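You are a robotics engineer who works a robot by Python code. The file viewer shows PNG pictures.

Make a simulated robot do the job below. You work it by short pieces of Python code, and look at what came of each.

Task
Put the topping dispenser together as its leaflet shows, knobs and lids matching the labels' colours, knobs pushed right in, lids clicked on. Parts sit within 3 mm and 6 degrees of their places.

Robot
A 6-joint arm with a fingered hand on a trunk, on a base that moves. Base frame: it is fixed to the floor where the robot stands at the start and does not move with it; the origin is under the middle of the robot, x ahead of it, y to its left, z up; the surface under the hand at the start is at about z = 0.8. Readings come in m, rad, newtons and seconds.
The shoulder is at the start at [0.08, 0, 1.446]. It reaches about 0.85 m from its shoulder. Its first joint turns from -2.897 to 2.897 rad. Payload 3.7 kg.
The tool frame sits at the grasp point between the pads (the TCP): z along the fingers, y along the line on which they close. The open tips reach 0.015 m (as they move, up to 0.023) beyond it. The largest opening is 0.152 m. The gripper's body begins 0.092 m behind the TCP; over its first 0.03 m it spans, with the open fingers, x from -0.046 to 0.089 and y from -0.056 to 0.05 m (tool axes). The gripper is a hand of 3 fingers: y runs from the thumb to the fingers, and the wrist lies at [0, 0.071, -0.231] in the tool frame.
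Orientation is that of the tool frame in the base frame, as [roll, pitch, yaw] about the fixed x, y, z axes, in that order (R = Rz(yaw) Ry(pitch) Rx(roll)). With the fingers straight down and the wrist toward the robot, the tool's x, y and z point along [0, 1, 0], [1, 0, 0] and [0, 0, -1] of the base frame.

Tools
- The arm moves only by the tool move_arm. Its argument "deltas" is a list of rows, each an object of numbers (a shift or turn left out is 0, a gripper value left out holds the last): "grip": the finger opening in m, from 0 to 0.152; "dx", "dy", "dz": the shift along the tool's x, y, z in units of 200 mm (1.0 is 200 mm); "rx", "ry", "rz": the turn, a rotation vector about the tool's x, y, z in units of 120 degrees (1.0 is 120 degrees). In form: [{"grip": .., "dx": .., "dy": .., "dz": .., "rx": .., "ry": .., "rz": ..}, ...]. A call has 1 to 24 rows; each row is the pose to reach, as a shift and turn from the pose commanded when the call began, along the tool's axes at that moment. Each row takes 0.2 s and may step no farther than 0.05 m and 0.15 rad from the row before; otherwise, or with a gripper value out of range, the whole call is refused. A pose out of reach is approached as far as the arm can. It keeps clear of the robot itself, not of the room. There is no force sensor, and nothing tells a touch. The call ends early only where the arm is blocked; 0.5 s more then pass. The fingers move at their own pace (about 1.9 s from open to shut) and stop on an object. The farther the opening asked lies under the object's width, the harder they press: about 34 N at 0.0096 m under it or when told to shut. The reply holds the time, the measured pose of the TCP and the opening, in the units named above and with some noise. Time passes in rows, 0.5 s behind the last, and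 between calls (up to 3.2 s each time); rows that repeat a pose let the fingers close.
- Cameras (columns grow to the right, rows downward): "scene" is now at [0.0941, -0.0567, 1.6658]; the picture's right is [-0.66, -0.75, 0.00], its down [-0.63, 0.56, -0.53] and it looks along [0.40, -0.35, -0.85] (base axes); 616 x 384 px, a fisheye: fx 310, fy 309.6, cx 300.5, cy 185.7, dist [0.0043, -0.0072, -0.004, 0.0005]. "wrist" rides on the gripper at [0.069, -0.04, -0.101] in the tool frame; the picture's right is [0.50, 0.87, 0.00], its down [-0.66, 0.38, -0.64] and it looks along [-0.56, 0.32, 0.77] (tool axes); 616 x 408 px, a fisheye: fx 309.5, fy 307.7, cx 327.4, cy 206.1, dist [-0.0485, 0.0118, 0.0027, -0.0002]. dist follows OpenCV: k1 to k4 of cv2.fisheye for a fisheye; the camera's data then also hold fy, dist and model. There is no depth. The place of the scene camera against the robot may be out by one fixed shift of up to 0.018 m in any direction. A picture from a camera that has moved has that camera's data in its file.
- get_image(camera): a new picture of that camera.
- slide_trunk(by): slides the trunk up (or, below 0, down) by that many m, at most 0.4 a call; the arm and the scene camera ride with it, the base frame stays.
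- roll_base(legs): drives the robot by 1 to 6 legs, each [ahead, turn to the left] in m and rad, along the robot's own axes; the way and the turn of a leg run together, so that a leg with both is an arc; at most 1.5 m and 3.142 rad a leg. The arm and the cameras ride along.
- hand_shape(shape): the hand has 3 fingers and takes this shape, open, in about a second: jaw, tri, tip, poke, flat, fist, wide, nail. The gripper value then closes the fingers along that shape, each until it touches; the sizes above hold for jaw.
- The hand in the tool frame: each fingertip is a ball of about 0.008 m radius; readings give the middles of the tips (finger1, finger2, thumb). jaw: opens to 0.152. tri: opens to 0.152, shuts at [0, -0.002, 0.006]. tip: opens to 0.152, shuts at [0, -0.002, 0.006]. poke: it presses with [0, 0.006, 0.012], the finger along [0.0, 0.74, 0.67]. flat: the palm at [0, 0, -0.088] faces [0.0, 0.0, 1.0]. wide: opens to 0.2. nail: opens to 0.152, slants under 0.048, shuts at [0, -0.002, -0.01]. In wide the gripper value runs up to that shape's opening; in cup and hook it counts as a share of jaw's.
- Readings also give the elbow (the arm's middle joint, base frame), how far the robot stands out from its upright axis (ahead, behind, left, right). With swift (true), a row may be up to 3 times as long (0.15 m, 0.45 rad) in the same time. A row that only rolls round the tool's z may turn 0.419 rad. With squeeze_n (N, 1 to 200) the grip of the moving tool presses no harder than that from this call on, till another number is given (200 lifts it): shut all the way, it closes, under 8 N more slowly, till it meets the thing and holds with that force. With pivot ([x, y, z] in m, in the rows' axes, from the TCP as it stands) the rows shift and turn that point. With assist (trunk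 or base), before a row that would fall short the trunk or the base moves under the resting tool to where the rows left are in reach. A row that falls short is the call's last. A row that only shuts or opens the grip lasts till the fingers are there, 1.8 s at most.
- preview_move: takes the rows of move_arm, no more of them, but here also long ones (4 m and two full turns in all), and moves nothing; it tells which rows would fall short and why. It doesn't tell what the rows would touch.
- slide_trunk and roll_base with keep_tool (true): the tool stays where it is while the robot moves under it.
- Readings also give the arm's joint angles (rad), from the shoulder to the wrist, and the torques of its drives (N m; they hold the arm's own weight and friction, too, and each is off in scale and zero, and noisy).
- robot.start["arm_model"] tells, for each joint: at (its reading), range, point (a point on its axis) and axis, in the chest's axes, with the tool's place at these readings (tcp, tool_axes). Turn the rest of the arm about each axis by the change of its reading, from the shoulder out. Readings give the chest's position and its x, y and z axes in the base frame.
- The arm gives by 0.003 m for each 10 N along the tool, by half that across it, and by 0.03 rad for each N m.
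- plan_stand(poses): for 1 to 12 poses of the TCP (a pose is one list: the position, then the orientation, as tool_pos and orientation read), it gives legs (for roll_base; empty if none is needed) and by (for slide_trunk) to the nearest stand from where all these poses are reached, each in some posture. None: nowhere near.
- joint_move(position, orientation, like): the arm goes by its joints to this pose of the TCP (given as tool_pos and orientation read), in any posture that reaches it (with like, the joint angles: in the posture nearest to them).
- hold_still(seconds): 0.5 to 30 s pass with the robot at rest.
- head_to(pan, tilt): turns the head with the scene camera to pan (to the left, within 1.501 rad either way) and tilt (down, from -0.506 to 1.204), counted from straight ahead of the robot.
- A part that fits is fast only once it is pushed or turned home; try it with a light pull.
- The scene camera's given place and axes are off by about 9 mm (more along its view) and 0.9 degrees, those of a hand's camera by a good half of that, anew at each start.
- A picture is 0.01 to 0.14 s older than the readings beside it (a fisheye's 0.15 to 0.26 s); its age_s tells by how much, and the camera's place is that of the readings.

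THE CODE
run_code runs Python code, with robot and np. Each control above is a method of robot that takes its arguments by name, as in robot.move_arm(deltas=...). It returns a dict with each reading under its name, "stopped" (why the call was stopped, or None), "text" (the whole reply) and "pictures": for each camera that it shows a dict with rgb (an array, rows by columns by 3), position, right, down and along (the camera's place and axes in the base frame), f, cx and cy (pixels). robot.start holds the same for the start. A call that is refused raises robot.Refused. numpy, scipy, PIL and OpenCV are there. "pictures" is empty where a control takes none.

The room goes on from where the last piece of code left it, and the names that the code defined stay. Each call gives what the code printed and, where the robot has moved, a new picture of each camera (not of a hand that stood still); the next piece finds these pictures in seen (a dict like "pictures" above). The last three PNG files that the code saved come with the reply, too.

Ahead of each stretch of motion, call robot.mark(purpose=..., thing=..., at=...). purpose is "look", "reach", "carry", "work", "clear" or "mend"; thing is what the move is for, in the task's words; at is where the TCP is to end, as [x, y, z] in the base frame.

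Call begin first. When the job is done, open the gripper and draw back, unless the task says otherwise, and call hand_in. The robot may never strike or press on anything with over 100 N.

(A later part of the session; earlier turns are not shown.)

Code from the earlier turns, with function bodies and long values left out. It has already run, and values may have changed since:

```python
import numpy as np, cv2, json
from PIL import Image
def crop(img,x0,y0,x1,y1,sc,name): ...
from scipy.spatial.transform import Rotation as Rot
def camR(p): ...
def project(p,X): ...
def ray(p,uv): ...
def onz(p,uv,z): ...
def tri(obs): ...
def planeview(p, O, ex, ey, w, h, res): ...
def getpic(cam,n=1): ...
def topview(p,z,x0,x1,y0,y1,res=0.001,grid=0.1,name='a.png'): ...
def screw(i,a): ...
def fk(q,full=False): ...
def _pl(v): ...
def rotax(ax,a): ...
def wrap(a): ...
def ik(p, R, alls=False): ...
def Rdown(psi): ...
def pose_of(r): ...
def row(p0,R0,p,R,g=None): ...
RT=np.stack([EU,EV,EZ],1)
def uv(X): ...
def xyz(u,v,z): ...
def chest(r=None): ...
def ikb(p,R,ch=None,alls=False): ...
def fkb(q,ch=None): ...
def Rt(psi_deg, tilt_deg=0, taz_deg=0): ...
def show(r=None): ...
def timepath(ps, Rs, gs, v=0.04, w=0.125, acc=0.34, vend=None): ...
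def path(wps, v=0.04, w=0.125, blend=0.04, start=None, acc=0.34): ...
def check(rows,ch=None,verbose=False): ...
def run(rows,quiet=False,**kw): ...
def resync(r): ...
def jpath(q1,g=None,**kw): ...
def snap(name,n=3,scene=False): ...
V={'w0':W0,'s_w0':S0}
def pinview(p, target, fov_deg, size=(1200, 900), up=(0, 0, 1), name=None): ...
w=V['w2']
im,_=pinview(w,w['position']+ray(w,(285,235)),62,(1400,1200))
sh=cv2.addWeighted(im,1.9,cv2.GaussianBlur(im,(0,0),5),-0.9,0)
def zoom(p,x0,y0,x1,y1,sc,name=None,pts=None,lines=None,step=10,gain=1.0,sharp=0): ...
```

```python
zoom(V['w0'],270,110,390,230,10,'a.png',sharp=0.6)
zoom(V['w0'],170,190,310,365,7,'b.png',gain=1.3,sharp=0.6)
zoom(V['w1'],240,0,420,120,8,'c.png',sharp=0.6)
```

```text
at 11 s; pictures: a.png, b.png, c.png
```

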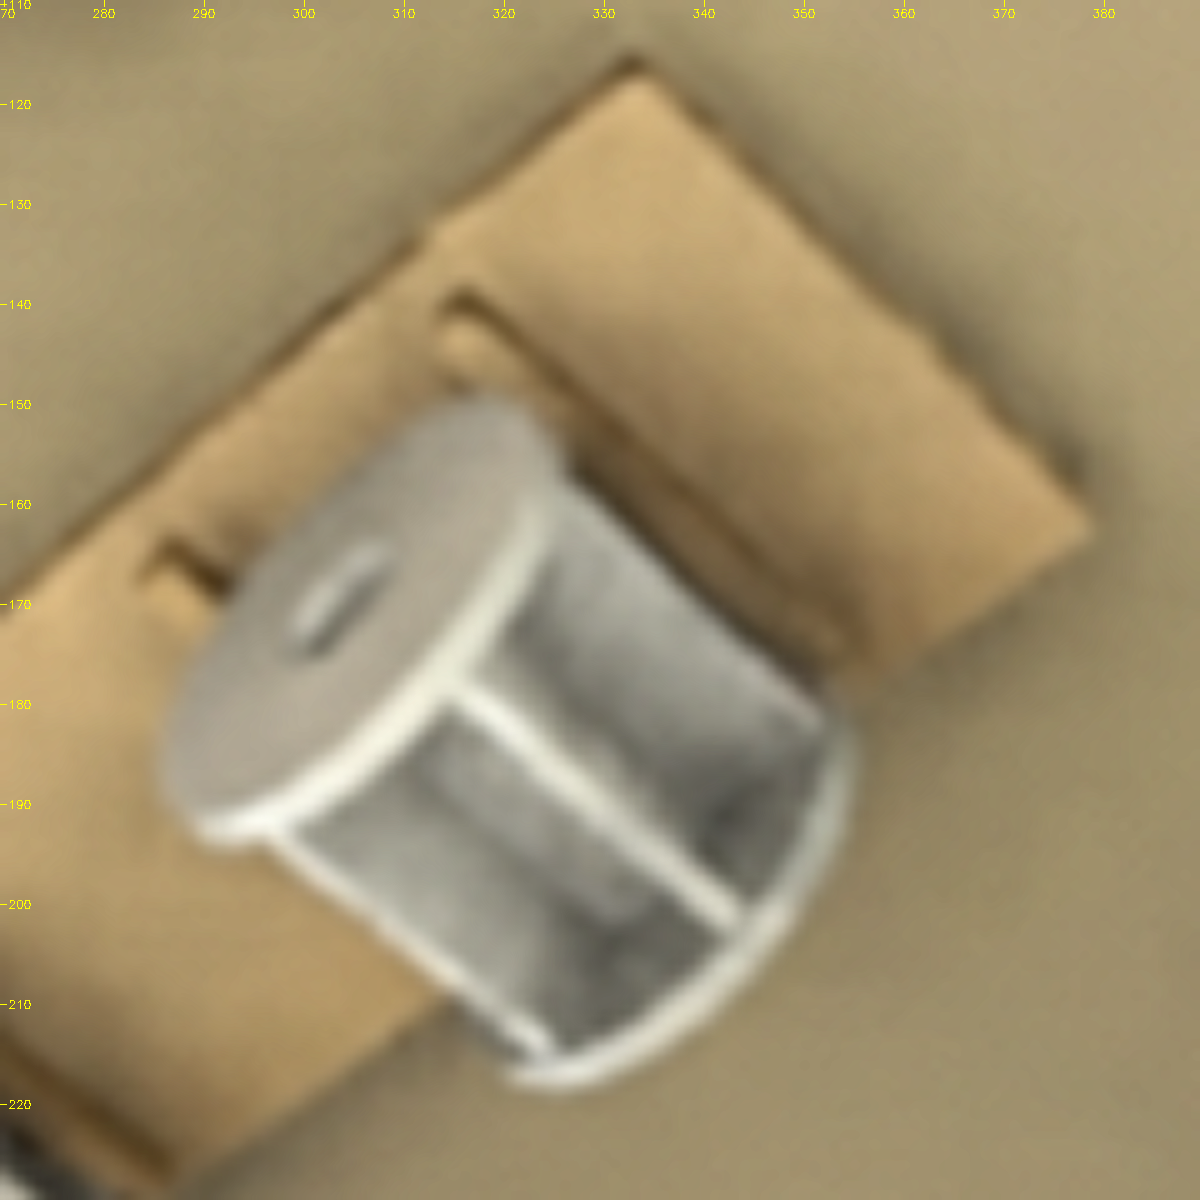

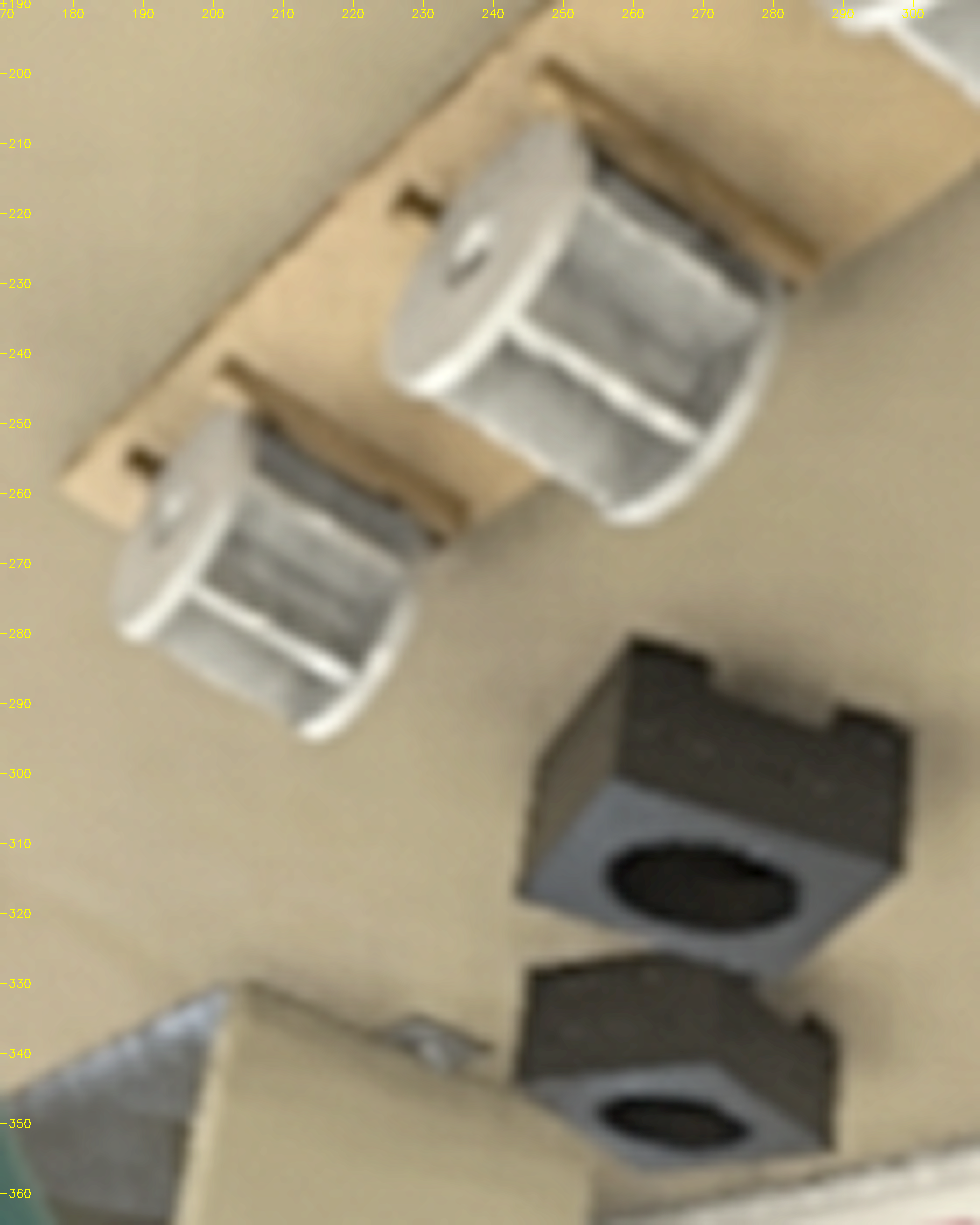

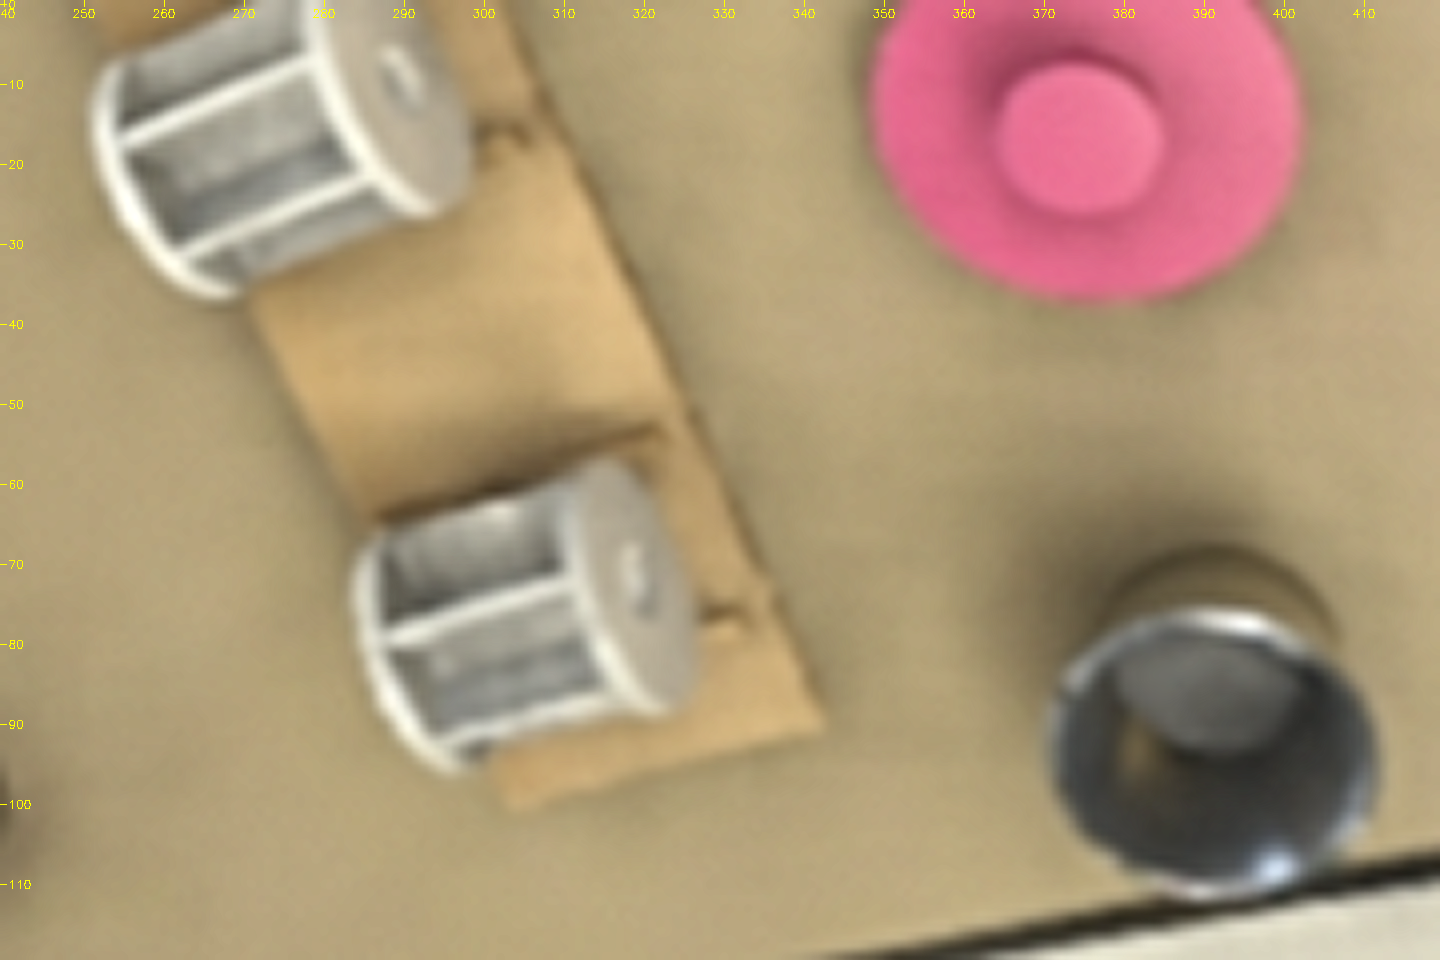

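```python
zoom(V['s_w0'],165,155,375,295,7,'a.png',gain=1.4)
zoom(V['s_w0'],265,90,425,220,9,'b.png')
zoom(V['s_w2'],90,140,350,380,5,'c.png',gain=1.3)
```

```text
at 11 s; pictures: a.png, b.png, c.png
```

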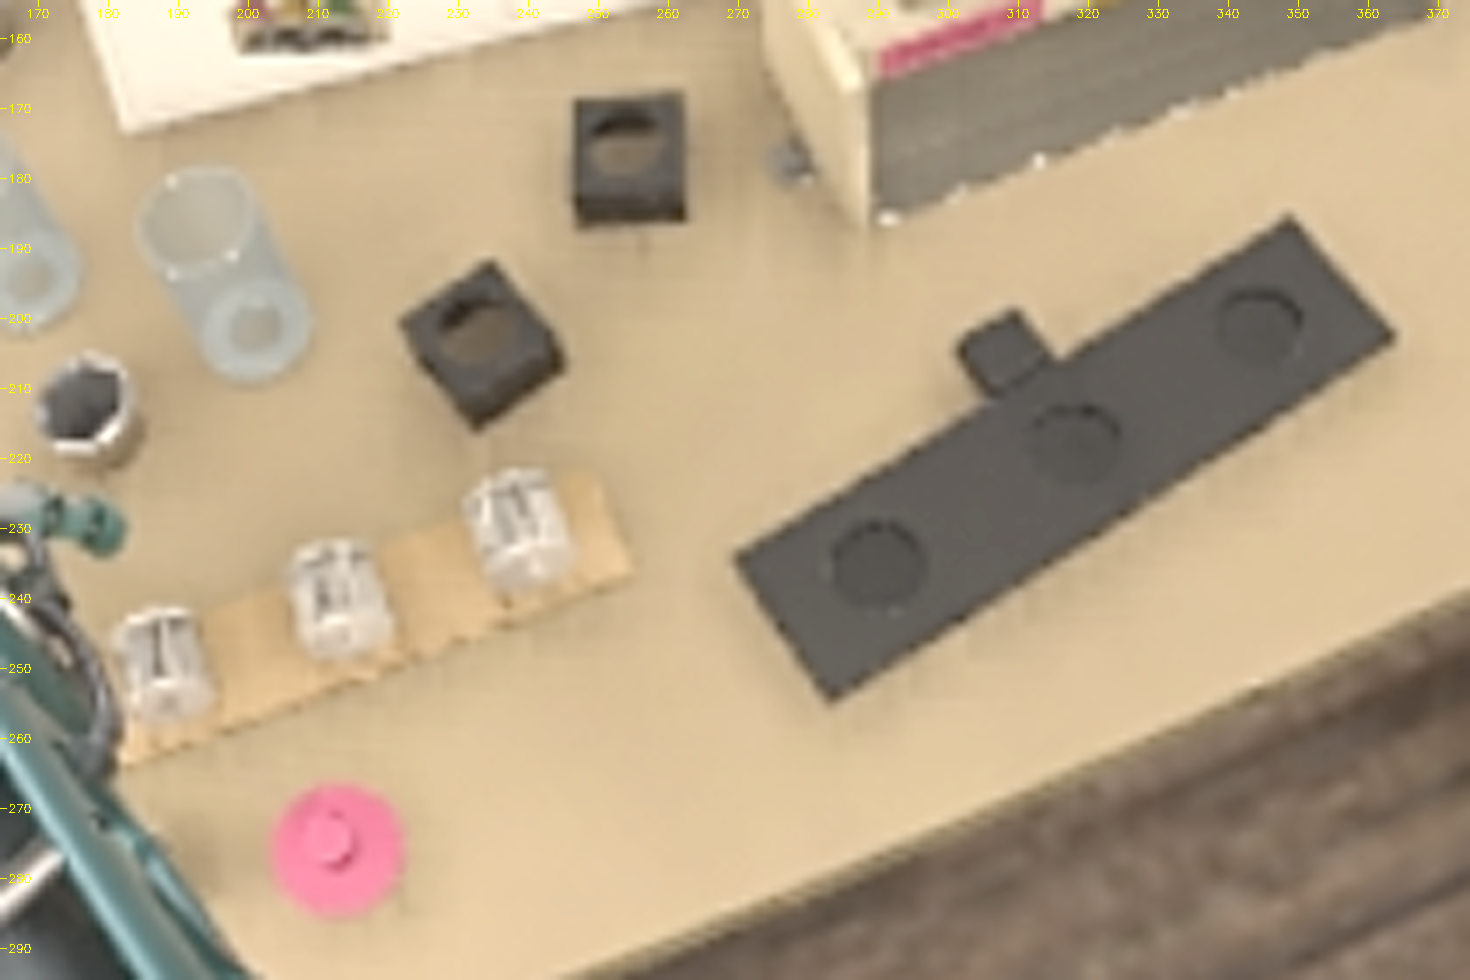

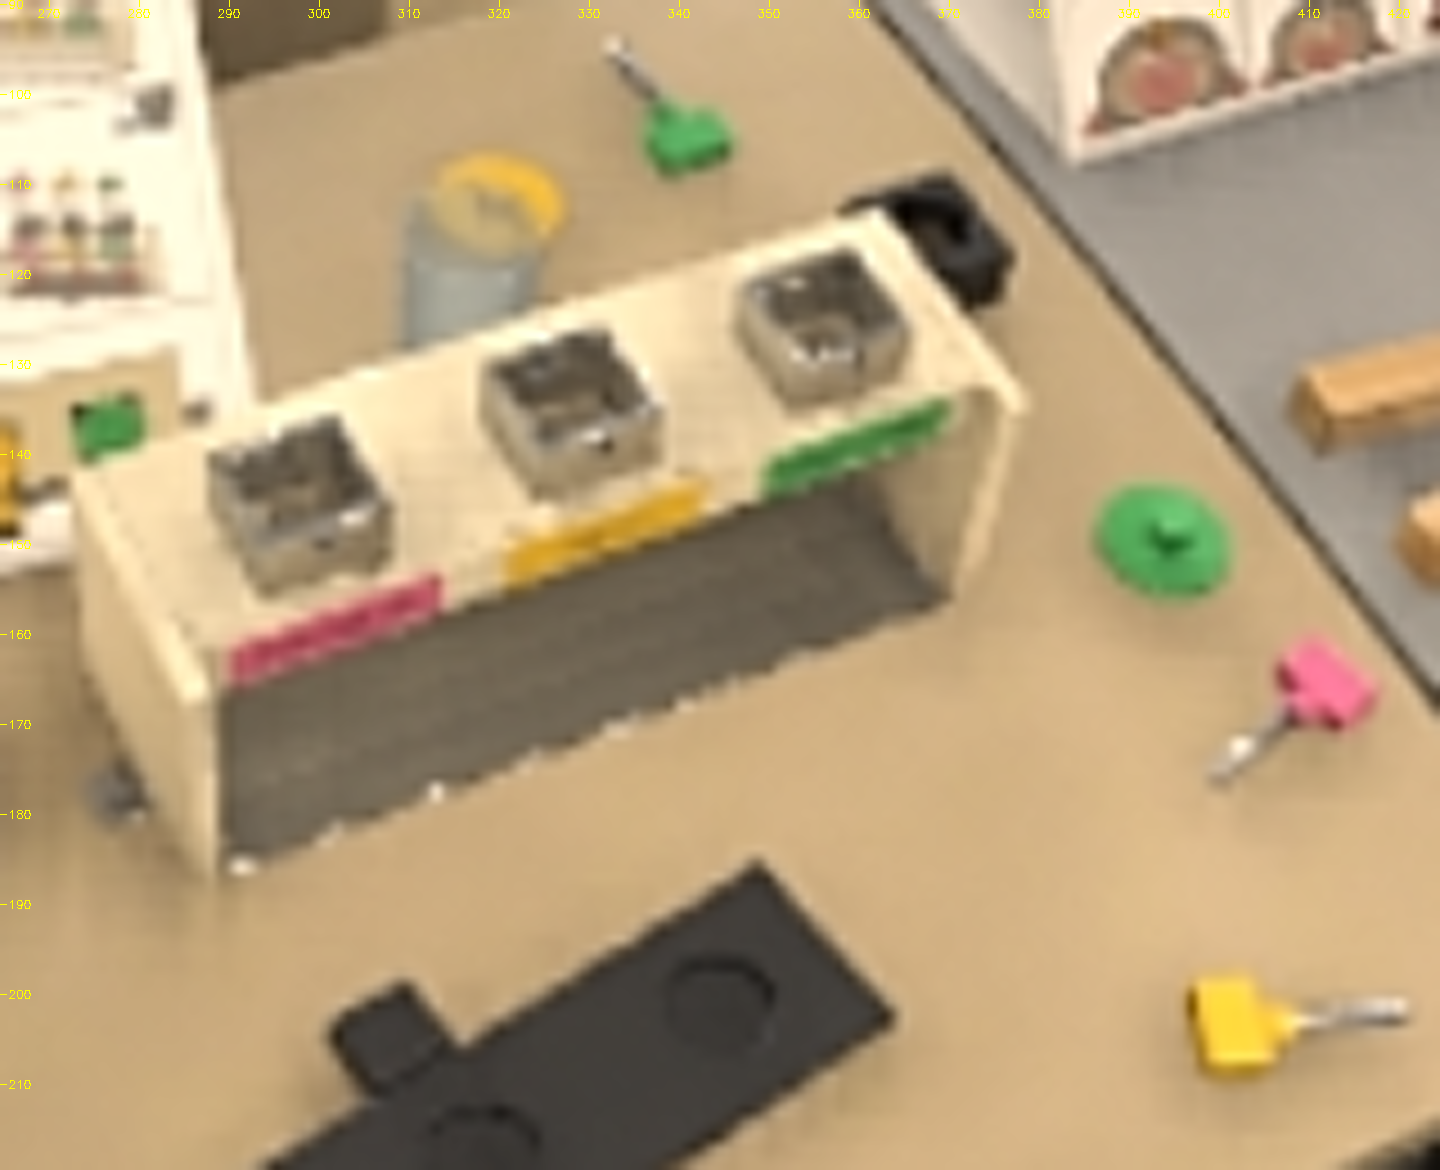

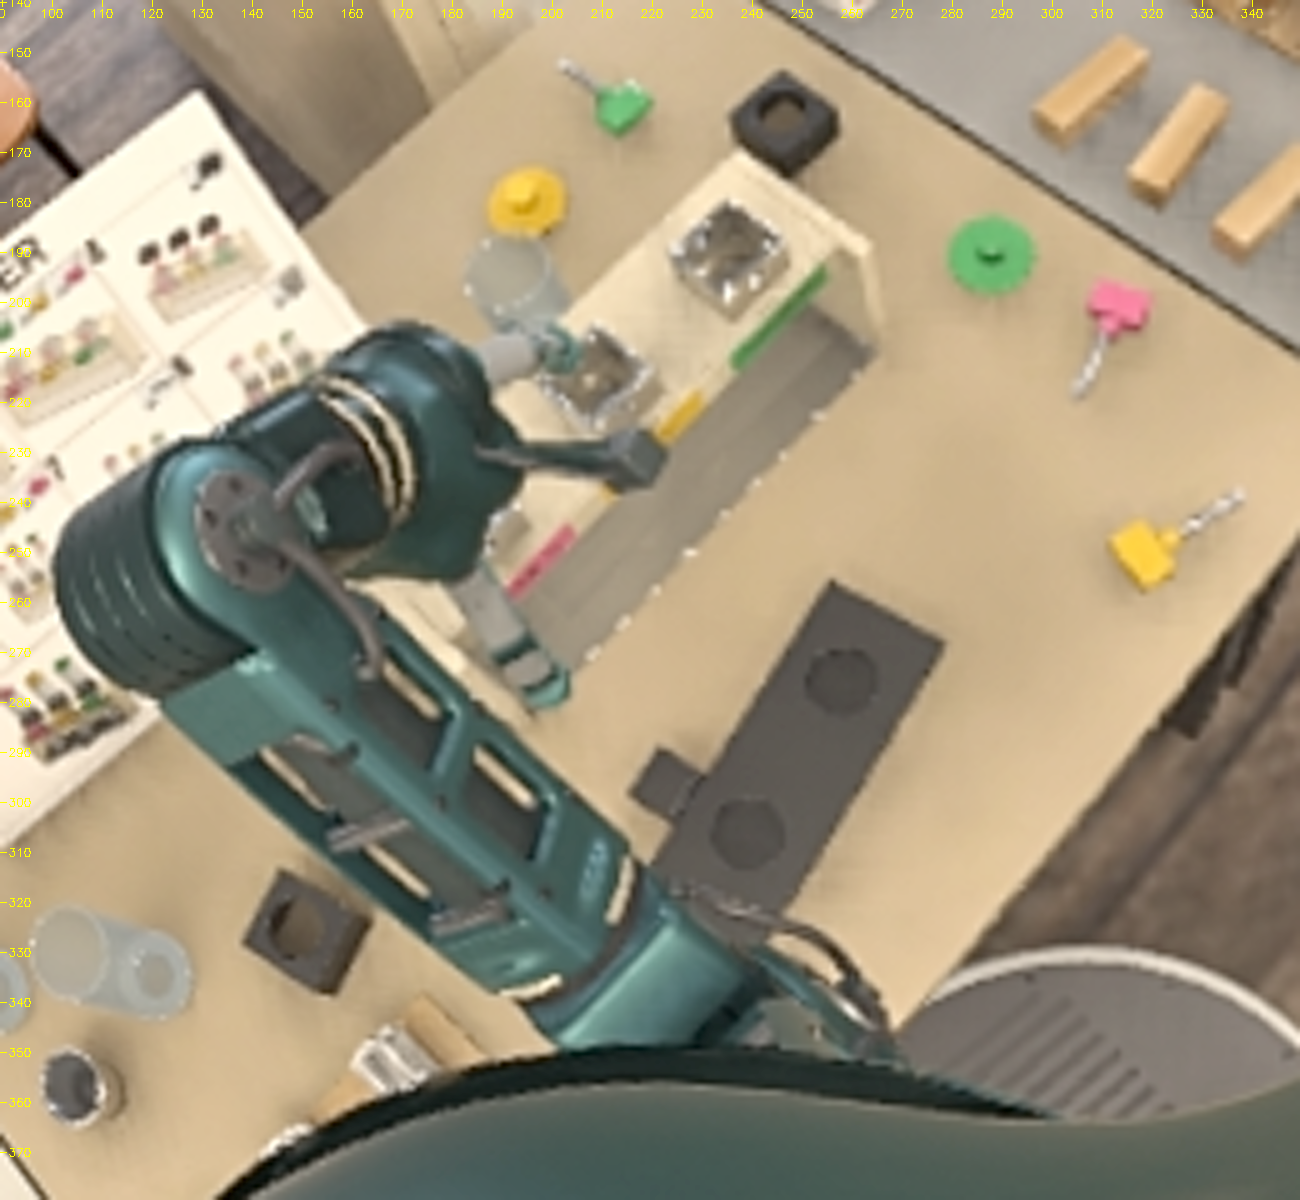

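```python
from scipy.optimize import least_squares
def Z(x0,y0,sc): return lambda X,Y:(x0+(X+.5)/sc-.5,y0+(Y+.5)/sc-.5)
PAR={}; PRI={}   # value, (mean,sigma)
def par(n,v,s=1.0):
    if n not in PAR: PAR[n]=float(v); PRI[n]=(float(v),s)
for c,st,sr in (('w',0.004,0.008),('s',0.008,0.012)):
    for i in range(3): par(f'{c}t{i}',0,st); par(f'{c}r{i}',0,sr)
def addview(n):
    for i in range(3): par(f'{n}.t{i}',0,0.0006); par(f'{n}.r{i}',0,0.0015)
def cam(n,Q=None):
    Q=Q or PAR; p=V[n]; c='s' if n.startswith('s_') else 'w'
    R=camR(p); U,_,Vt=np.linalg.svd(R); R=(U@Vt).T   # cam->base
    t=np.array([Q[f'{c}t{i}'] for i in range(3)]); r=np.array([Q[f'{c}r{i}'] for i in range(3)])
    pos=p['position']+R@t; R=R@Rot.from_rotvec(r).as_matrix()
    if f'{n}.t0' in Q:
        pos=pos+np.array([Q[f'{n}.t{i}'] for i in range(3)]); dR=Rot.from_rotvec([Q[f'{n}.r{i}'] for i in range(3)]).as_matrix(); R=dR@R
        if c=='w': tp=np.array(p['r']['tool_pos']); pos=tp+dR@(pos-tp)
    o=dict(p); o['position']=pos; o['right'],o['down'],o['along']=R.T; return o
OBS=[]  # (view, fn(Q)->base point(s), px, normal or None, sigma, tag)
def fr(Q,o,x,y,z):
    c,s=np.cos(Q[o+'.a']),np.sin(Q[o+'.a']); x,y,z=np.broadcast_arrays(x,y,z)
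    return np.stack([Q[o+'.u']+c*x-s*y,Q[o+'.v']+s*x+c*y,z*1.0],-1)@RT.T
def obs(view,fn,px,sig=0.5,tag=''):
    addview(view); OBS.append(dict(view=view,fn=fn,px=np.atleast_2d(px),n=None,sig=sig,tag=tag))
def pt(name,lst,sig=0.5):
    X,_=tri([(cam(v),px) for v,px in lst]); X=X@RT
    for i in range(3): par(f'{name}.{i}',X[i])
    for v,px in lst: obs(v,lambda Q,name=name:RT@np.array([Q[f'{name}.{i}'] for i in range(3)]),px,sig,name)
class Track(dict):
    def __getitem__(s,k): s.used.add(k); return dict.__getitem__(s,k)
def resid1(o,Q,C):
    d=project(C,np.atleast_2d(o['fn'](Q)))-o['px']
    return (d.ravel() if o['n'] is None else (d*o['n']).sum(1))/o['sig']
def solve(free=None,O=None,iters=8,verbose=True):
    O=OBS if O is None else O; deps=[]; views=sorted(set(o['view'] for o in O)); cd={}
    for v in views:
        T=Track(PAR); T.used=set(); cam(v,T); cd[v]=T.used
    for o in O:
        T=Track(PAR); T.used=set(); o['fn'](T); deps.append(T.used|cd[o['view']])
    names=sorted(n for n in set().union(*deps) if free is None or free(n)); 
    for it in range(iters):
        C={v:cam(v) for v in views}; rs=[resid1(o,PAR,C[o['view']]) for o in O]; off=np.r_[0,np.cumsum([len(r) for r in rs])]; r=np.concatenate(rs)
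        J=np.zeros((len(r),len(names)))
        for j,n in enumerate(names):
            old=PAR[n]; PAR[n]=old+1e-6; C2={v:(cam(v) if n in cd[v] else C[v]) for v in views}
            for i,o in enumerate(O):
                if n in deps[i]: J[off[i]:off[i+1],j]=(resid1(o,PAR,C2[o['view']])-rs[i])/1e-6
            PAR[n]=old
        wgt=1/(1+(r/2)**2) if it>0 else 1/np.sqrt(1+(r/2)**2); s=np.array([PRI[n][1] for n in names]); m=np.array([PAR[n]-PRI[n][0] for n in names])
        H=J.T@(J*wgt[:,None])+np.diag(1/s**2); dx=-np.linalg.solve(H,J.T@(r*wgt)+m/s**2)
        for n,d in zip(names,dx): PAR[n]+=d
        if np.abs(dx).max()<2e-6: break
    SD.update(zip(names,np.sqrt(np.diag(np.linalg.inv(H)))))
    if verbose:
        print('rms',np.sqrt(np.mean(np.minimum(r**2,25))).round(2),'n',len(r))
        for o,x in zip(O,rs):
            if np.sqrt(np.mean(x**2))>2.2: print('  off',o['view'],o['tag'],np.round(x*o['sig'],1)[:6])
SD={}
def pr(*pre):
    for p in pre: print('  '.join(f'{n}={PAR[n]*1000:.1f}({SD.get(n,0)*1000:.1f})' for n in PAR if n.startswith(p)))
for n,v in dict(u=0.656,v=-0.377,a=0,pitch=0.1,ha=0.024,hb=0.026,zt=0.95,zd=0.92,zh=0.94,t=0.004,lf=-0.04,lw=0.04,lz1=0.915,lz0=0.9,sf=-0.06,so=0.165,si=0.155,sb=0.05,zs=0.92).items(): par('D.'+n,v)
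par('zT',0.8)
def hc(k,sx,sy,z='zt'): return lambda Q:fr(Q,'D',sx*Q['D.ha'],k*Q['D.pitch']+sy*Q['D.hb'],Q['D.'+z])
def hole(k,back): return lambda Q:fr(Q,'D',(Q['D.ha']-Q['D.t']) if back else -Q['D.ha'],k*Q['D.pitch'],Q['D.zh'])
def lab(k,sy,top): return lambda Q:fr(Q,'D',Q['D.lf'],k*Q['D.pitch']+sy*Q['D.lw'],Q['D.lz1' if top else 'D.lz0'])
a=Z(250,30,8); b=Z(70,0,7); c=Z(360,0,5); d=Z(170,190,7); e=Z(270,110,10); f=Z(240,0,8); g=Z(165,155,7); h=Z(265,90,9); k_=Z(90,140,5)
for fn,px in [(hc(1,-1,-1),a(338,437)),(hc(1,-1,1),a(722,750)),(hc(1,1,1),a(437,978)),(hc(1,1,-1),a(90,716)),(hc(1,-1,-1,'zd'),a(415,325)),(hc(1,-1,1,'zd'),a(762,603)),(hole(1,0),a(555,553)),(hole(1,1),a(312,776)),
  (lab(1,-1,0),a(435,88)),(lab(1,-1,1),a(375,153)),(lab(1,1,1),a(937,627)),(lab(1,1,0),a(958,537)),
  (hc(0,-1,-1),b(830,70)),(hc(0,-1,1),b(1163,297)),(hc(0,1,1),b(975,573)),(hc(0,1,-1),b(683,367)),(hc(0,-1,-1,'zd'),b(960,12)),(hc(0,-1,1,'zd'),b(1258,213)),(hole(0,0),b(1028,156)),(hole(0,1),b(882,408)),(hc(-1,1,1),b(380,158)),(hole(-1,1),b(327,37))]: obs('w2',fn,px,0.5,'D')
sw=lambda y,z,x='D.sf',sg=1:(lambda Q:fr(Q,'D',Q[x],sg*Q[y],Q[z]))
obs('w2',sw('D.si','D.zd'),a(1133,648),.6,'D'); obs('w2',sw('D.so','D.zd'),a(1190,708),.6,'D'); obs('w2',sw('D.so','zT'),a(1196,293),1,'D'); obs('w2',sw('D.so','D.zd','D.sb'),a(560,1150),1,'D'); obs('w0',sw('D.so','zT'),d(250,983),.7,'D')
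for fn,px in [(lab(1,1,1),h(229,650)),(lab(1,1,0),h(232,686)),(lab(1,-1,1),h(440,573)),(lab(1,-1,0),h(443,606)),(hc(1,1,1),h(205,456)),(hc(1,1,-1),h(335,412)),(hc(1,-1,-1),h(394,503)),(hc(0,1,1),h(478,368)),(hc(0,1,-1),h(603,326)),(hc(0,-1,-1),h(665,410)),(hc(-1,1,1),h(735,288)),(hc(-1,1,-1),h(850,247)),(hc(-1,-1,-1),h(912,325)),(sw('D.so','D.zd'),h(192,705)),(sw('D.so','D.zd','D.sf',-1),h(1030,404)),(lab(-1,-1,1),h(950,398)),(lab(-1,1,0),h(768,497))]: obs('s_w0',fn,px,0.6,'D')
for fn,px in [(hc(-1,1,1),k_(670,253)),(hc(-1,1,-1),k_(731,198)),(hc(-1,-1,-1),k_(788,243)),(hc(-1,-1,1),k_(728,300))]: obs('s_w2',fn,px,0.7,'D')
# tray
for n,v in dict(u=0.468,v=-0.256,a=0.17,ha=0.04,hb=0.152,z=0.808).items(): par('T.'+n,v)
tc=lambda sx,sy:(lambda Q:fr(Q,'T',sx*Q['T.ha'],sy*Q['T.hb'],Q['T.z']))
for v,fn,px in [('w2',tc(-1,1),c(1108,230)),('w2',tc(1,1),c(900,415)),('s_w0',tc(1,1),g(731,557)),('s_w0',tc(-1,1),g(831,703)),('s_w0',tc(-1,-1),g(1398,334)),('s_w0',tc(1,-1),g(1289,212)),('s_w2',tc(1,-1),k_(832,578)),('s_w2',tc(-1,-1),k_(947,643))]: obs(v,fn,px,0.5,'T')
pt('trayrec',[('w2',c(884,170)),('s_w0',g(878,564))])
pt('cAh',[('w2',c(199,772)),('w0',d(674,1122)),('s_w0',g(628,142))]); pt('cBh',[('w2',c(600,876)),('w0',d(703,886)),('s_w0',g(477,330)),('s_w2',k_(299,924))])
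pt('cB1',[('w2',c(598,772)),('w0',d(906,870)) ]) if False else None
pt('rackFL',[('w0',e(636,72)),('w1',f(826,727))]); pt('rackBL',[('w0',e(1100,533)),('w1',f(512,810))]); pt('rackFR',[('w0',d(58,487)),('s_w0',g(635,571))])
pt('wh1',[('w0',e(341,603)),('w1',f(638,580))]); pt('wh2',[('w0',d(470,252)),('w1',f(402,78))])
pt('lidP',[('w0',Z(140,10,4)(181,532)),('w1',f(1080,138)),('s_w0',g(329,836))])
pt('leaf',[('w2',c(312,1258)),('s_w0',g(126,134)),('w0',Z(170,230,4)(1080,333))],0.8)
pt('gtip',[('w2',b(245,620)),('s_w0',h(610,42)),('s_w2',k_(562,64))],0.8)
pt('hop1',[('w2',c(583,1072)),('s_w0',g(254,328)),('s_w2',k_(153,974)),('w0',Z(170,230,4)(763,246)),('w1',Z(0,0,2)(371,119))],0.6)
solve(); pr('wt','wr','st','sr','D.','T.','zT','c','rack','wh','lid','leaf','gtip','hop','tray')
```

```text
rms 0.54 n 178
wt0=-1.2(1.4)  wt1=-1.4(2.6)  wt2=2.9(2.8)
wr0=-9.5(3.5)  wr1=-1.0(3.6)  wr2=7.6(2.3)
st0=-2.0(4.0)  st1=-10.2(4.8)  st2=-9.1(3.4)
sr0=10.0(4.8)  sr1=-0.6(4.3)  sr2=4.8(2.9)
D.u=682.3(1.7)  D.v=-385.6(1.1)  D.a=-12.8(3.2)  D.pitch=105.8(0.6)  D.ha=23.4(0.2)  D.hb=24.5(0.2)  D.zt=950.9(4.0)  D.zd=922.6(4.1)  D.zh=941.7(4.0)  D.t=4.6(0.6)  D.lf=-34.5(0.8)  D.lw=40.2(0.3)  D.lz1=919.1(4.2)  D.lz0=897.4(4.2)  D.sf=-50.6(0.6)  D.so=169.5(0.9)  D.si=160.1(1.0)  D.sb=58.6(1.5)  D.zs=920.0(0.0)
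T.u=485.7(1.3)  T.v=-258.9(1.1)  T.a=168.5(4.3)  T.ha=40.1(0.4)  T.hb=157.1(0.9)  T.z=812.3(4.2)
zT=806.3(4.5)
cAh.0=709.2(1.2)  cAh.1=-131.6(1.2)  cAh.2=835.0(4.2)  cBh.0=641.5(1.0)  cBh.1=-33.2(1.1)  cBh.2=834.1(4.1)
rackFL.0=513.0(0.9)  rackFL.1=193.3(0.9)  rackFL.2=807.1(4.5)  rackBL.0=569.2(1.3)  rackBL.1=193.4(0.9)  rackBL.2=807.8(4.5)  rackFR.0=511.0(1.2)  rackFR.1=-57.0(1.9)  rackFR.2=809.1(4.3)
wh1.0=523.6(0.9)  wh1.1=152.8(0.9)  wh1.2=826.7(4.3)  wh2.0=521.9(0.8)  wh2.1=67.2(1.1)  wh2.2=828.7(4.2)
lidP.0=440.4(0.9)  lidP.1=105.7(1.0)  lidP.2=826.4(4.1)
leaf.0=847.4(2.2)  leaf.1=105.5(1.5)  leaf.2=807.3(4.5)
gtip.0=980.1(11.3)  gtip.1=-577.2(6.4)  gtip.2=811.6(10.4)
hop1.0=700.3(1.3)  hop1.1=66.4(1.1)  hop1.2=811.1(4.2)
trayrec.0=468.8(1.2)  trayrec.1=-155.3(1.4)  trayrec.2=812.5(4.5)
at 11 s; pictures: none, as the robot has not moved
```

```python
from scipy.ndimage import map_coordinates, gaussian_filter
def edges(view,fn,tag,search=2.5,sig=0.5,thr=4,pol=0,chan=None,add=True):
    addview(view); C=cam(view); q=project(C,fn(PAR)); t=np.gradient(q,axis=0); t/=np.linalg.norm(t,axis=1,keepdims=True)+1e-12; n=np.stack([-t[:,1],t[:,0]],1)
    img=V[view]['rgb'].astype(float)
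    if chan is not None: img=(img@np.array(chan,float))[...,None]
    s=np.arange(-search-1,search+1.01,0.1); prof=0
    for dt in (-0.7,0,0.7):
        X=q[:,None,:]+s[None,:,None]*n[:,None,:]+dt*t[:,None,:]
        prof=prof+np.stack([map_coordinates(img[...,c],[X[...,1],X[...,0]],order=3,mode='nearest') for c in range(img.shape[2])],-1)/3
    g=(prof[:,10:]-prof[:,:-10]); s=s[5:-5]
    m=np.linalg.norm(g,axis=2)/np.sqrt(img.shape[2]) if pol==0 else pol*g.mean(2)
    i=m.argmax(1); ok=(i>4)&(i<len(s)-5)&(m.max(1)>thr)&(q[:,0]>3)&(q[:,0]<612)&(q[:,1]>3)&(q[:,1]<img.shape[0]-4)
    idx=np.where(ok)[0]
    if len(idx)<2: return None
    o=dict(view=view,fn=lambda Q:fn(Q)[idx],px=(q+s[i][:,None]*n)[idx],n=n[idx],sig=sig*max(1,np.sqrt(len(idx)/6)),tag=tag)
    if add: OBS.append(o)
    return o
def drop(tag,view=None): OBS[:]=[o for o in OBS if not(o['tag']==tag and (view is None or o['view']==view))]
def seg(f1,f2,t0=0.12,t1=0.88,n=10): 
    t=np.linspace(t0,t1,n)[:,None]; return lambda Q:f1(Q)*(1-t)+f2(Q)*t
def showfit(view,box,sc,name,lines=(),tags=None,**kw):
    pts=[p for o in OBS if o['view']==view and (tags is None or o['tag'] in tags) for p in o['px']]
    im=zoom(cam(view),*box,sc,None,lines=[l(PAR) if callable(l) else l for l in lines],**kw)
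    for p in pts: cv2.circle(im,tuple(np.round(((np.array(p)-box[:2]+.5)*sc-.5)).astype(int).tolist()),2,(0,255,0),-1)
    if name: Image.fromarray(im).save(name)
    return im
for n,v in dict(R=0.019,hl=0.018,t=0.002,z=0.828).items(): par('W.'+n,v)
for k,(u,v) in {1:(0.5416,0.1528),2:(0.540,0.0672),3:(0.539,-0.018)}.items():
    par(f'W{k}.u',u); par(f'W{k}.v',v); par(f'W{k}.a',0,0.05); par(f'W{k}.ph',0)
def wrim(k,end,inner=0,a0=0,a1=360,n=40):
    a=np.radians(np.linspace(a0,a1,n))   # angle from top toward +v
    return lambda Q:fr(Q,f'W{k}',end*(Q['W.hl']-inner*Q['W.t']),Q['W.R']*np.sin(a),Q['W.z']+Q['W.R']*np.cos(a))
def wpad(k,j): 
    x=np.linspace(-0.015,0.015,8)
    return lambda Q:fr(Q,f'W{k}',x,Q['W.R']*np.sin(Q[f'W{k}.ph']+j*np.pi/3),Q['W.z']+Q['W.R']*np.cos(Q[f'W{k}.ph']+j*np.pi/3))
L=[wrim(k,e) for k in (1,2,3) for e in (-1,1)]+[wpad(k,j) for k in (1,2,3) for j in (-1,0,1)]
showfit('w0',(175,135,365,305),6,'a.png',L); showfit('w1',(240,0,350,110),8,'b.png',L)
tips=np.array(V['w2']['r']['fingertips']); P,R=pose_of(V['w2']['r'])
def ball(C,X,r,a0=0,a1=360,n=40):
    d=X-C['position']; D=np.linalg.norm(d); d=d/D; e1=np.cross(C['down'],d); e1/=np.linalg.norm(e1); e2=np.cross(d,e1); a=np.radians(np.linspace(a0,a1,n))[:,None]
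    return X-d*r*r/D+r*np.sqrt(1-r*r/D/D)*(e1*np.cos(a)+e2*np.sin(a))
C=cam('w2'); zoom(C,60,60,600,408,2,'c.png',lines=[ball(C,P+R@t,0.008) for t in tips],step=20);
```

```text
at 11 s; pictures: a.png, b.png, c.png
```

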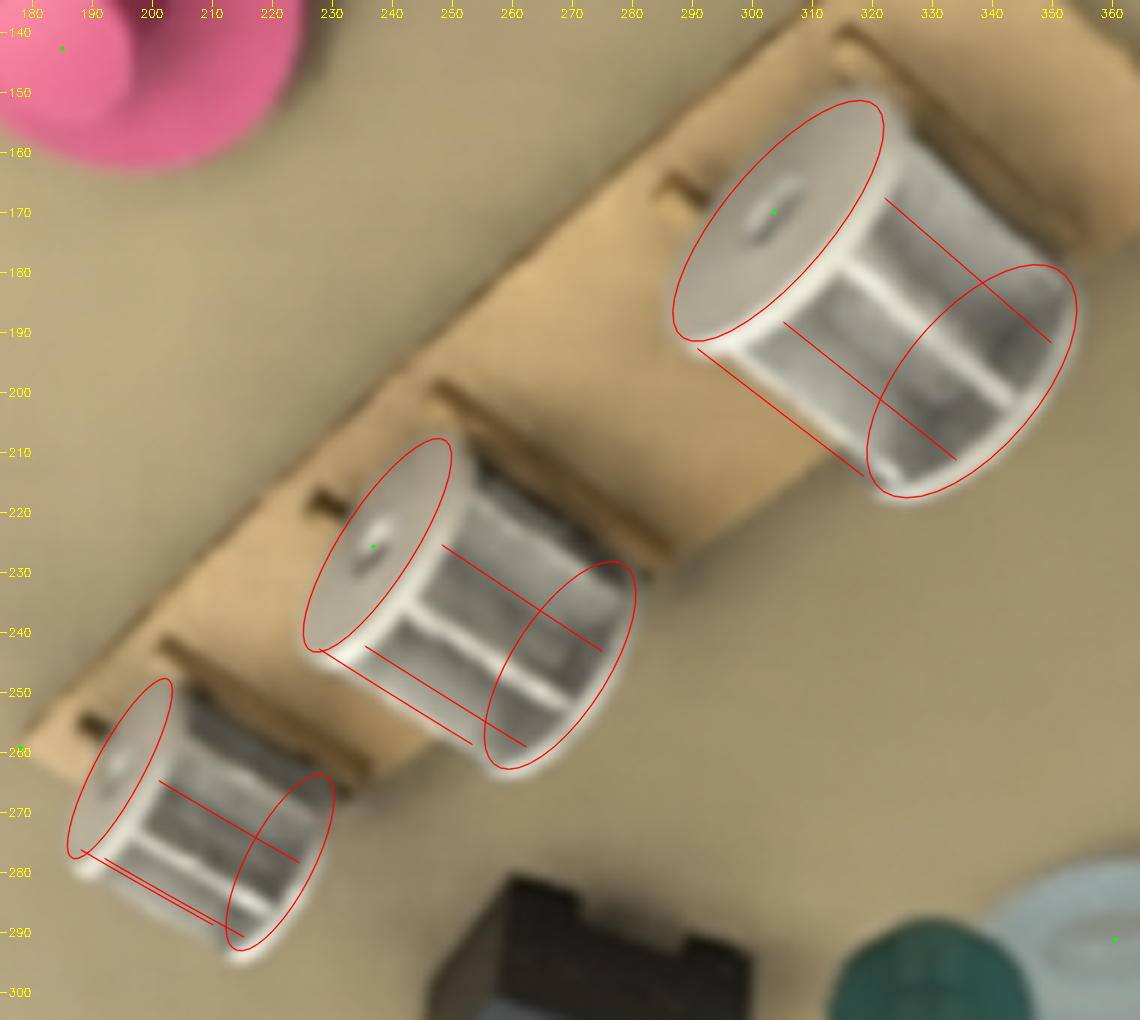

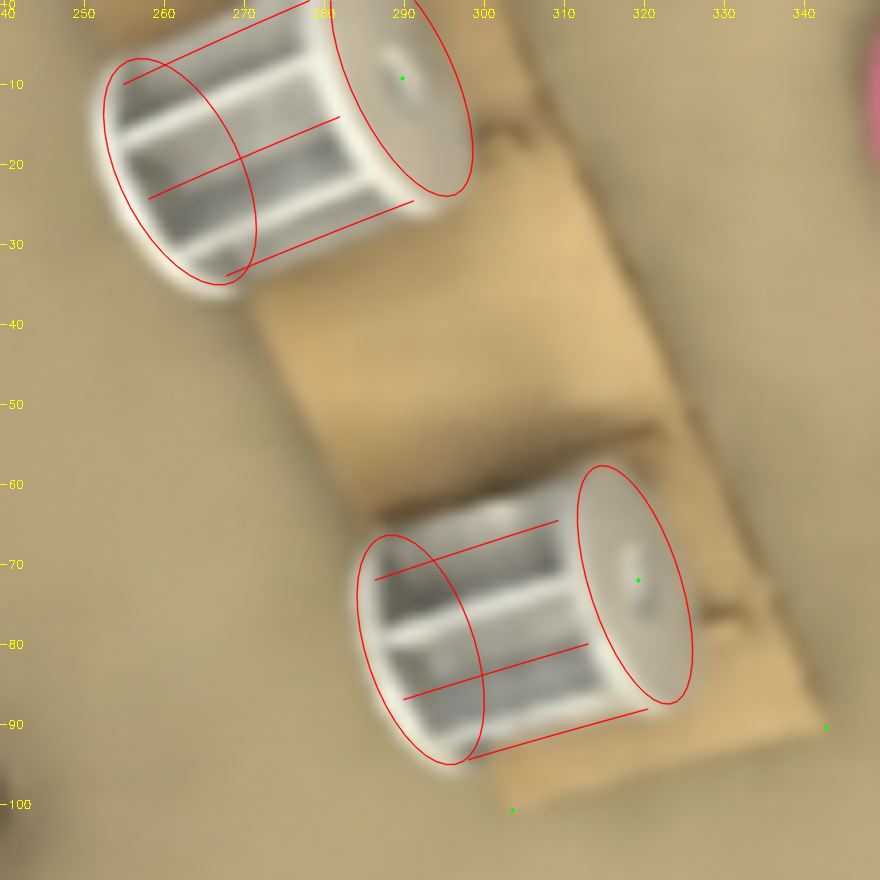

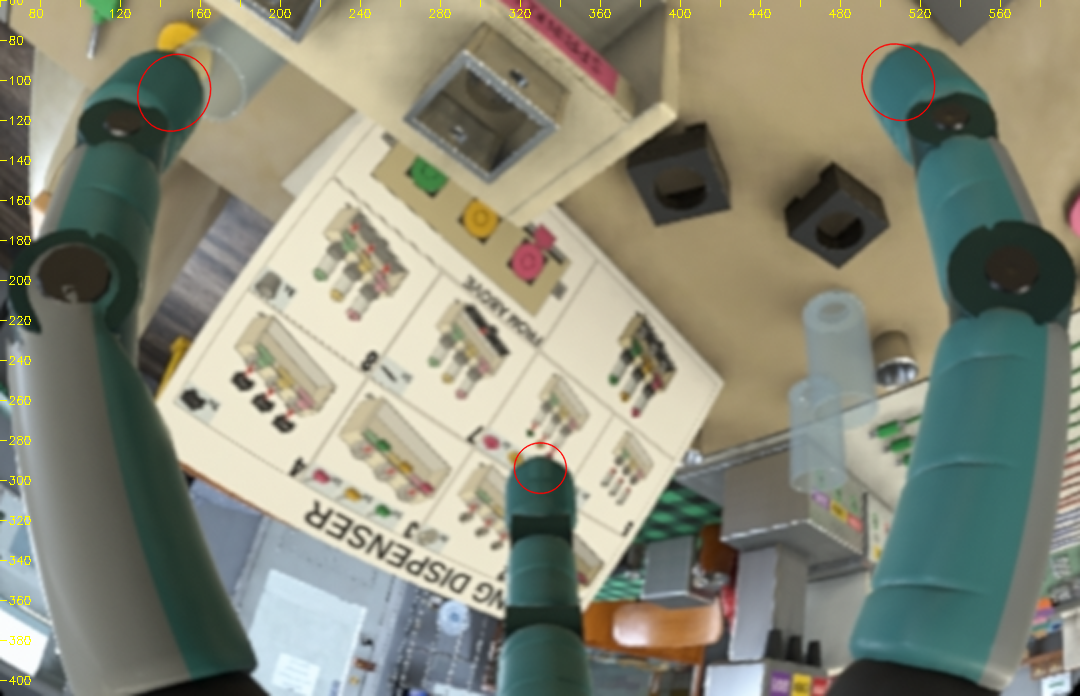

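```python
PAR['W.R']=0.020
for k in (1,2,3): PAR[f'W{k}.ph']=np.pi/6
whole=lambda k:(lambda Q:fr(Q,f'W{k}',-Q['W.hl'],0,Q['W.z']))
drop('wh1'); drop('wh2')
obs('w0',whole(1),e(341,603),.6,'Wh'); obs('w1',whole(1),f(638,580),.6,'Wh'); obs('w0',whole(2),d(470,252),.6,'Wh'); obs('w1',whole(2),f(402,78),.6,'Wh'); obs('w0',whole(3),d(170,515),.8,'Wh')
BLUE=(-1,0,1.3)
for it in range(2):
    drop('We')
    for k,vw,a0,a1 in [(1,'w0',-60,100),(2,'w0',-35,90),(3,'w0',-20,80),(1,'w1',-95,50),(2,'w1',-95,30)]:
        edges(vw,wrim(k,1,0,a0,a1,16),'We',chan=BLUE,search=2)
        edges(vw,wrim(k,-1,0,a1+10,a0+350,20),'We',chan=BLUE,search=2)
    solve()
pr('wt','wr','W','D.','zT')
L=[wrim(k,e_) for k in (1,2,3) for e_ in (-1,1)]+[wpad(k,j) for k in (1,2,3) for j in (-1,0,1)]
showfit('w0',(175,135,365,305),6,'a.png',L)
def margin(p,R,dz=0):
    c,A=chest(); so=ikb(p,R,(c+[0,0,dz],A),True); so=[s for s in so if s[0][5]<0 or s[1]>0]
    return max([s[1] for s in so]) if so else -9
for psi in (90,150,210):
  for tilt in (-20,0,15,30):
    for dz in (0.03,-0.03,-0.1):
        R=Rt(psi,tilt,90); ms=[margin(xyz(0.54,v,z),R,dz) for v in (-0.018,0.067,0.153) for z in (0.84,0.88)]+[margin(xyz(0.682,v,z),R,dz) for v in (-0.28,-0.386,-0.491) for z in (0.95,0.99)]
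        if np.mean(np.array(ms)>0)>0.7: print(psi,tilt,dz,np.round(ms,2))
```

```text
rms 0.44 n 351
rms 0.45 n 350
wt0=-1.4(1.2)  wt1=-1.1(2.5)  wt2=3.1(2.8)
wr0=-9.5(3.1)  wr1=0.1(3.0)  wr2=8.2(2.3)
W.R=20.1(0.2)  W.hl=18.2(0.2)  W.t=2.0(1000.0)  W.z=828.8(4.0)  W1.u=540.9(0.8)  W1.v=153.4(0.8)  W1.a=-2.5(14.2)  W1.ph=523.6(0.0)  W2.u=540.5(0.7)  W2.v=67.7(1.0)  W2.a=-11.0(13.3)  W2.ph=523.6(0.0)  W3.u=539.9(0.8)  W3.v=-18.4(1.6)  W3.a=-12.2(17.6)  W3.ph=523.6(0.0)
D.u=682.6(1.6)  D.v=-385.2(1.1)  D.a=-12.8(3.0)  D.pitch=105.9(0.6)  D.ha=23.4(0.2)  D.hb=24.5(0.2)  D.zt=950.8(4.0)  D.zd=922.5(4.0)  D.zh=941.6(4.0)  D.t=4.5(0.6)  D.lf=-34.6(0.7)  D.lw=40.2(0.3)  D.lz1=919.1(4.1)  D.lz0=897.4(4.2)  D.sf=-50.6(0.6)  D.so=169.6(0.9)  D.si=160.2(1.0)  D.sb=58.6(1.5)  D.zs=920.0(0.0)
zT=806.1(4.4)
90 0 0.03 [ 0.19  0.04  0.29  0.08 -9.   -9.    0.37  0.26  0.55  0.43  0.63  0.64]
90 15 0.03 [0.31 0.17 0.32 0.16 0.27 0.26 0.37 0.24 0.54 0.4  0.3  0.58]
90 15 -0.03 [ 0.1  -0.04  0.09 -0.06  0.17  0.01  0.18  0.06  0.34  0.22  0.57  0.44]
90 30 0.03 [ 0.48  0.32  0.48  0.32  0.56  0.38  0.4   0.25  0.56  0.42 -9.   -9.  ]
90 30 -0.03 [ 0.24  0.1   0.24  0.09  0.3   0.14  0.18  0.05  0.34  0.21 -9.    0.36]
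150 -20 0.03 [ 0.55  0.43 -9.    0.44 -9.   -9.    0.43  0.33  0.18  0.09  0.08  0.03]
150 15 0.03 [ 0.96  0.82  0.87  0.73  0.79  0.72  0.15  0.16 -0.11 -0.08  0.09  0.03]
150 15 -0.03 [ 0.75  0.61  0.67  0.53  0.65  0.52  0.16  0.17 -0.06 -0.04  0.   -0.04]
150 15 -0.1 [ 0.5   0.36  0.44  0.3   0.42  0.3   0.18  0.19 -0.02  0.   -0.07 -0.1 ]
150 30 0.03 [ 0.93  0.85  1.13  0.97  0.95  0.94  0.06  0.11 -0.08 -0.13 -9.    0.18]
150 30 -0.03 [ 0.77  0.62  0.89  0.74  0.87  0.73  0.13  0.18 -0.1  -0.04  0.11  0.01]
150 30 -0.1 [ 0.52  0.39  0.64  0.5   0.62  0.49  0.21  0.24  0.    0.05 -0.04 -0.1 ]
210 -20 0.03 [0.12 0.04 0.33 0.24 0.15 0.45 0.63 0.61 0.77 0.63 0.81 0.67]
210 -20 -0.03 [ 0.01 -0.04  0.2   0.13  0.39  0.3   0.57  0.43  0.57  0.44  0.6   0.48]
210 -20 -0.1 [-0.08 -0.13  0.09  0.03  0.25  0.18  0.33  0.2   0.34  0.22  0.39  0.28]
210 0 0.03 [-0.12 -0.12  0.18  0.14  0.44  0.36  0.69  0.56  0.64  0.52  0.52  0.57]
210 0 -0.03 [-0.12 -0.13  0.12  0.09  0.33  0.28  0.5   0.38  0.46  0.35  0.51  0.4 ]
210 0 -0.1 [-0.13 -0.13  0.08  0.05  0.25  0.21  0.3   0.18  0.28  0.18  0.32  0.23]
210 15 -0.03 [ 0.14  0.07 -0.05 -0.02  0.26  0.24  0.48  0.38  0.43  0.34  0.21  0.41]
210 15 -0.1 [ 0.02 -0.04  0.    0.02  0.24  0.23  0.31  0.22  0.27  0.2   0.34  0.25]
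210 30 0.03 [ 0.77  0.58  0.49  0.39  0.37  0.12  0.59  0.5  -9.    0.41 -9.   -9.  ]
210 30 -0.03 [ 0.5   0.35  0.33  0.2   0.06  0.07  0.47  0.39  0.43  0.34 -9.   -9.  ]
210 30 -0.1 [ 0.26  0.14  0.11 -0.12  0.12  0.16  0.34  0.28  0.29  0.22 -9.   -9.  ]
at 11 s; pictures: a.png
```

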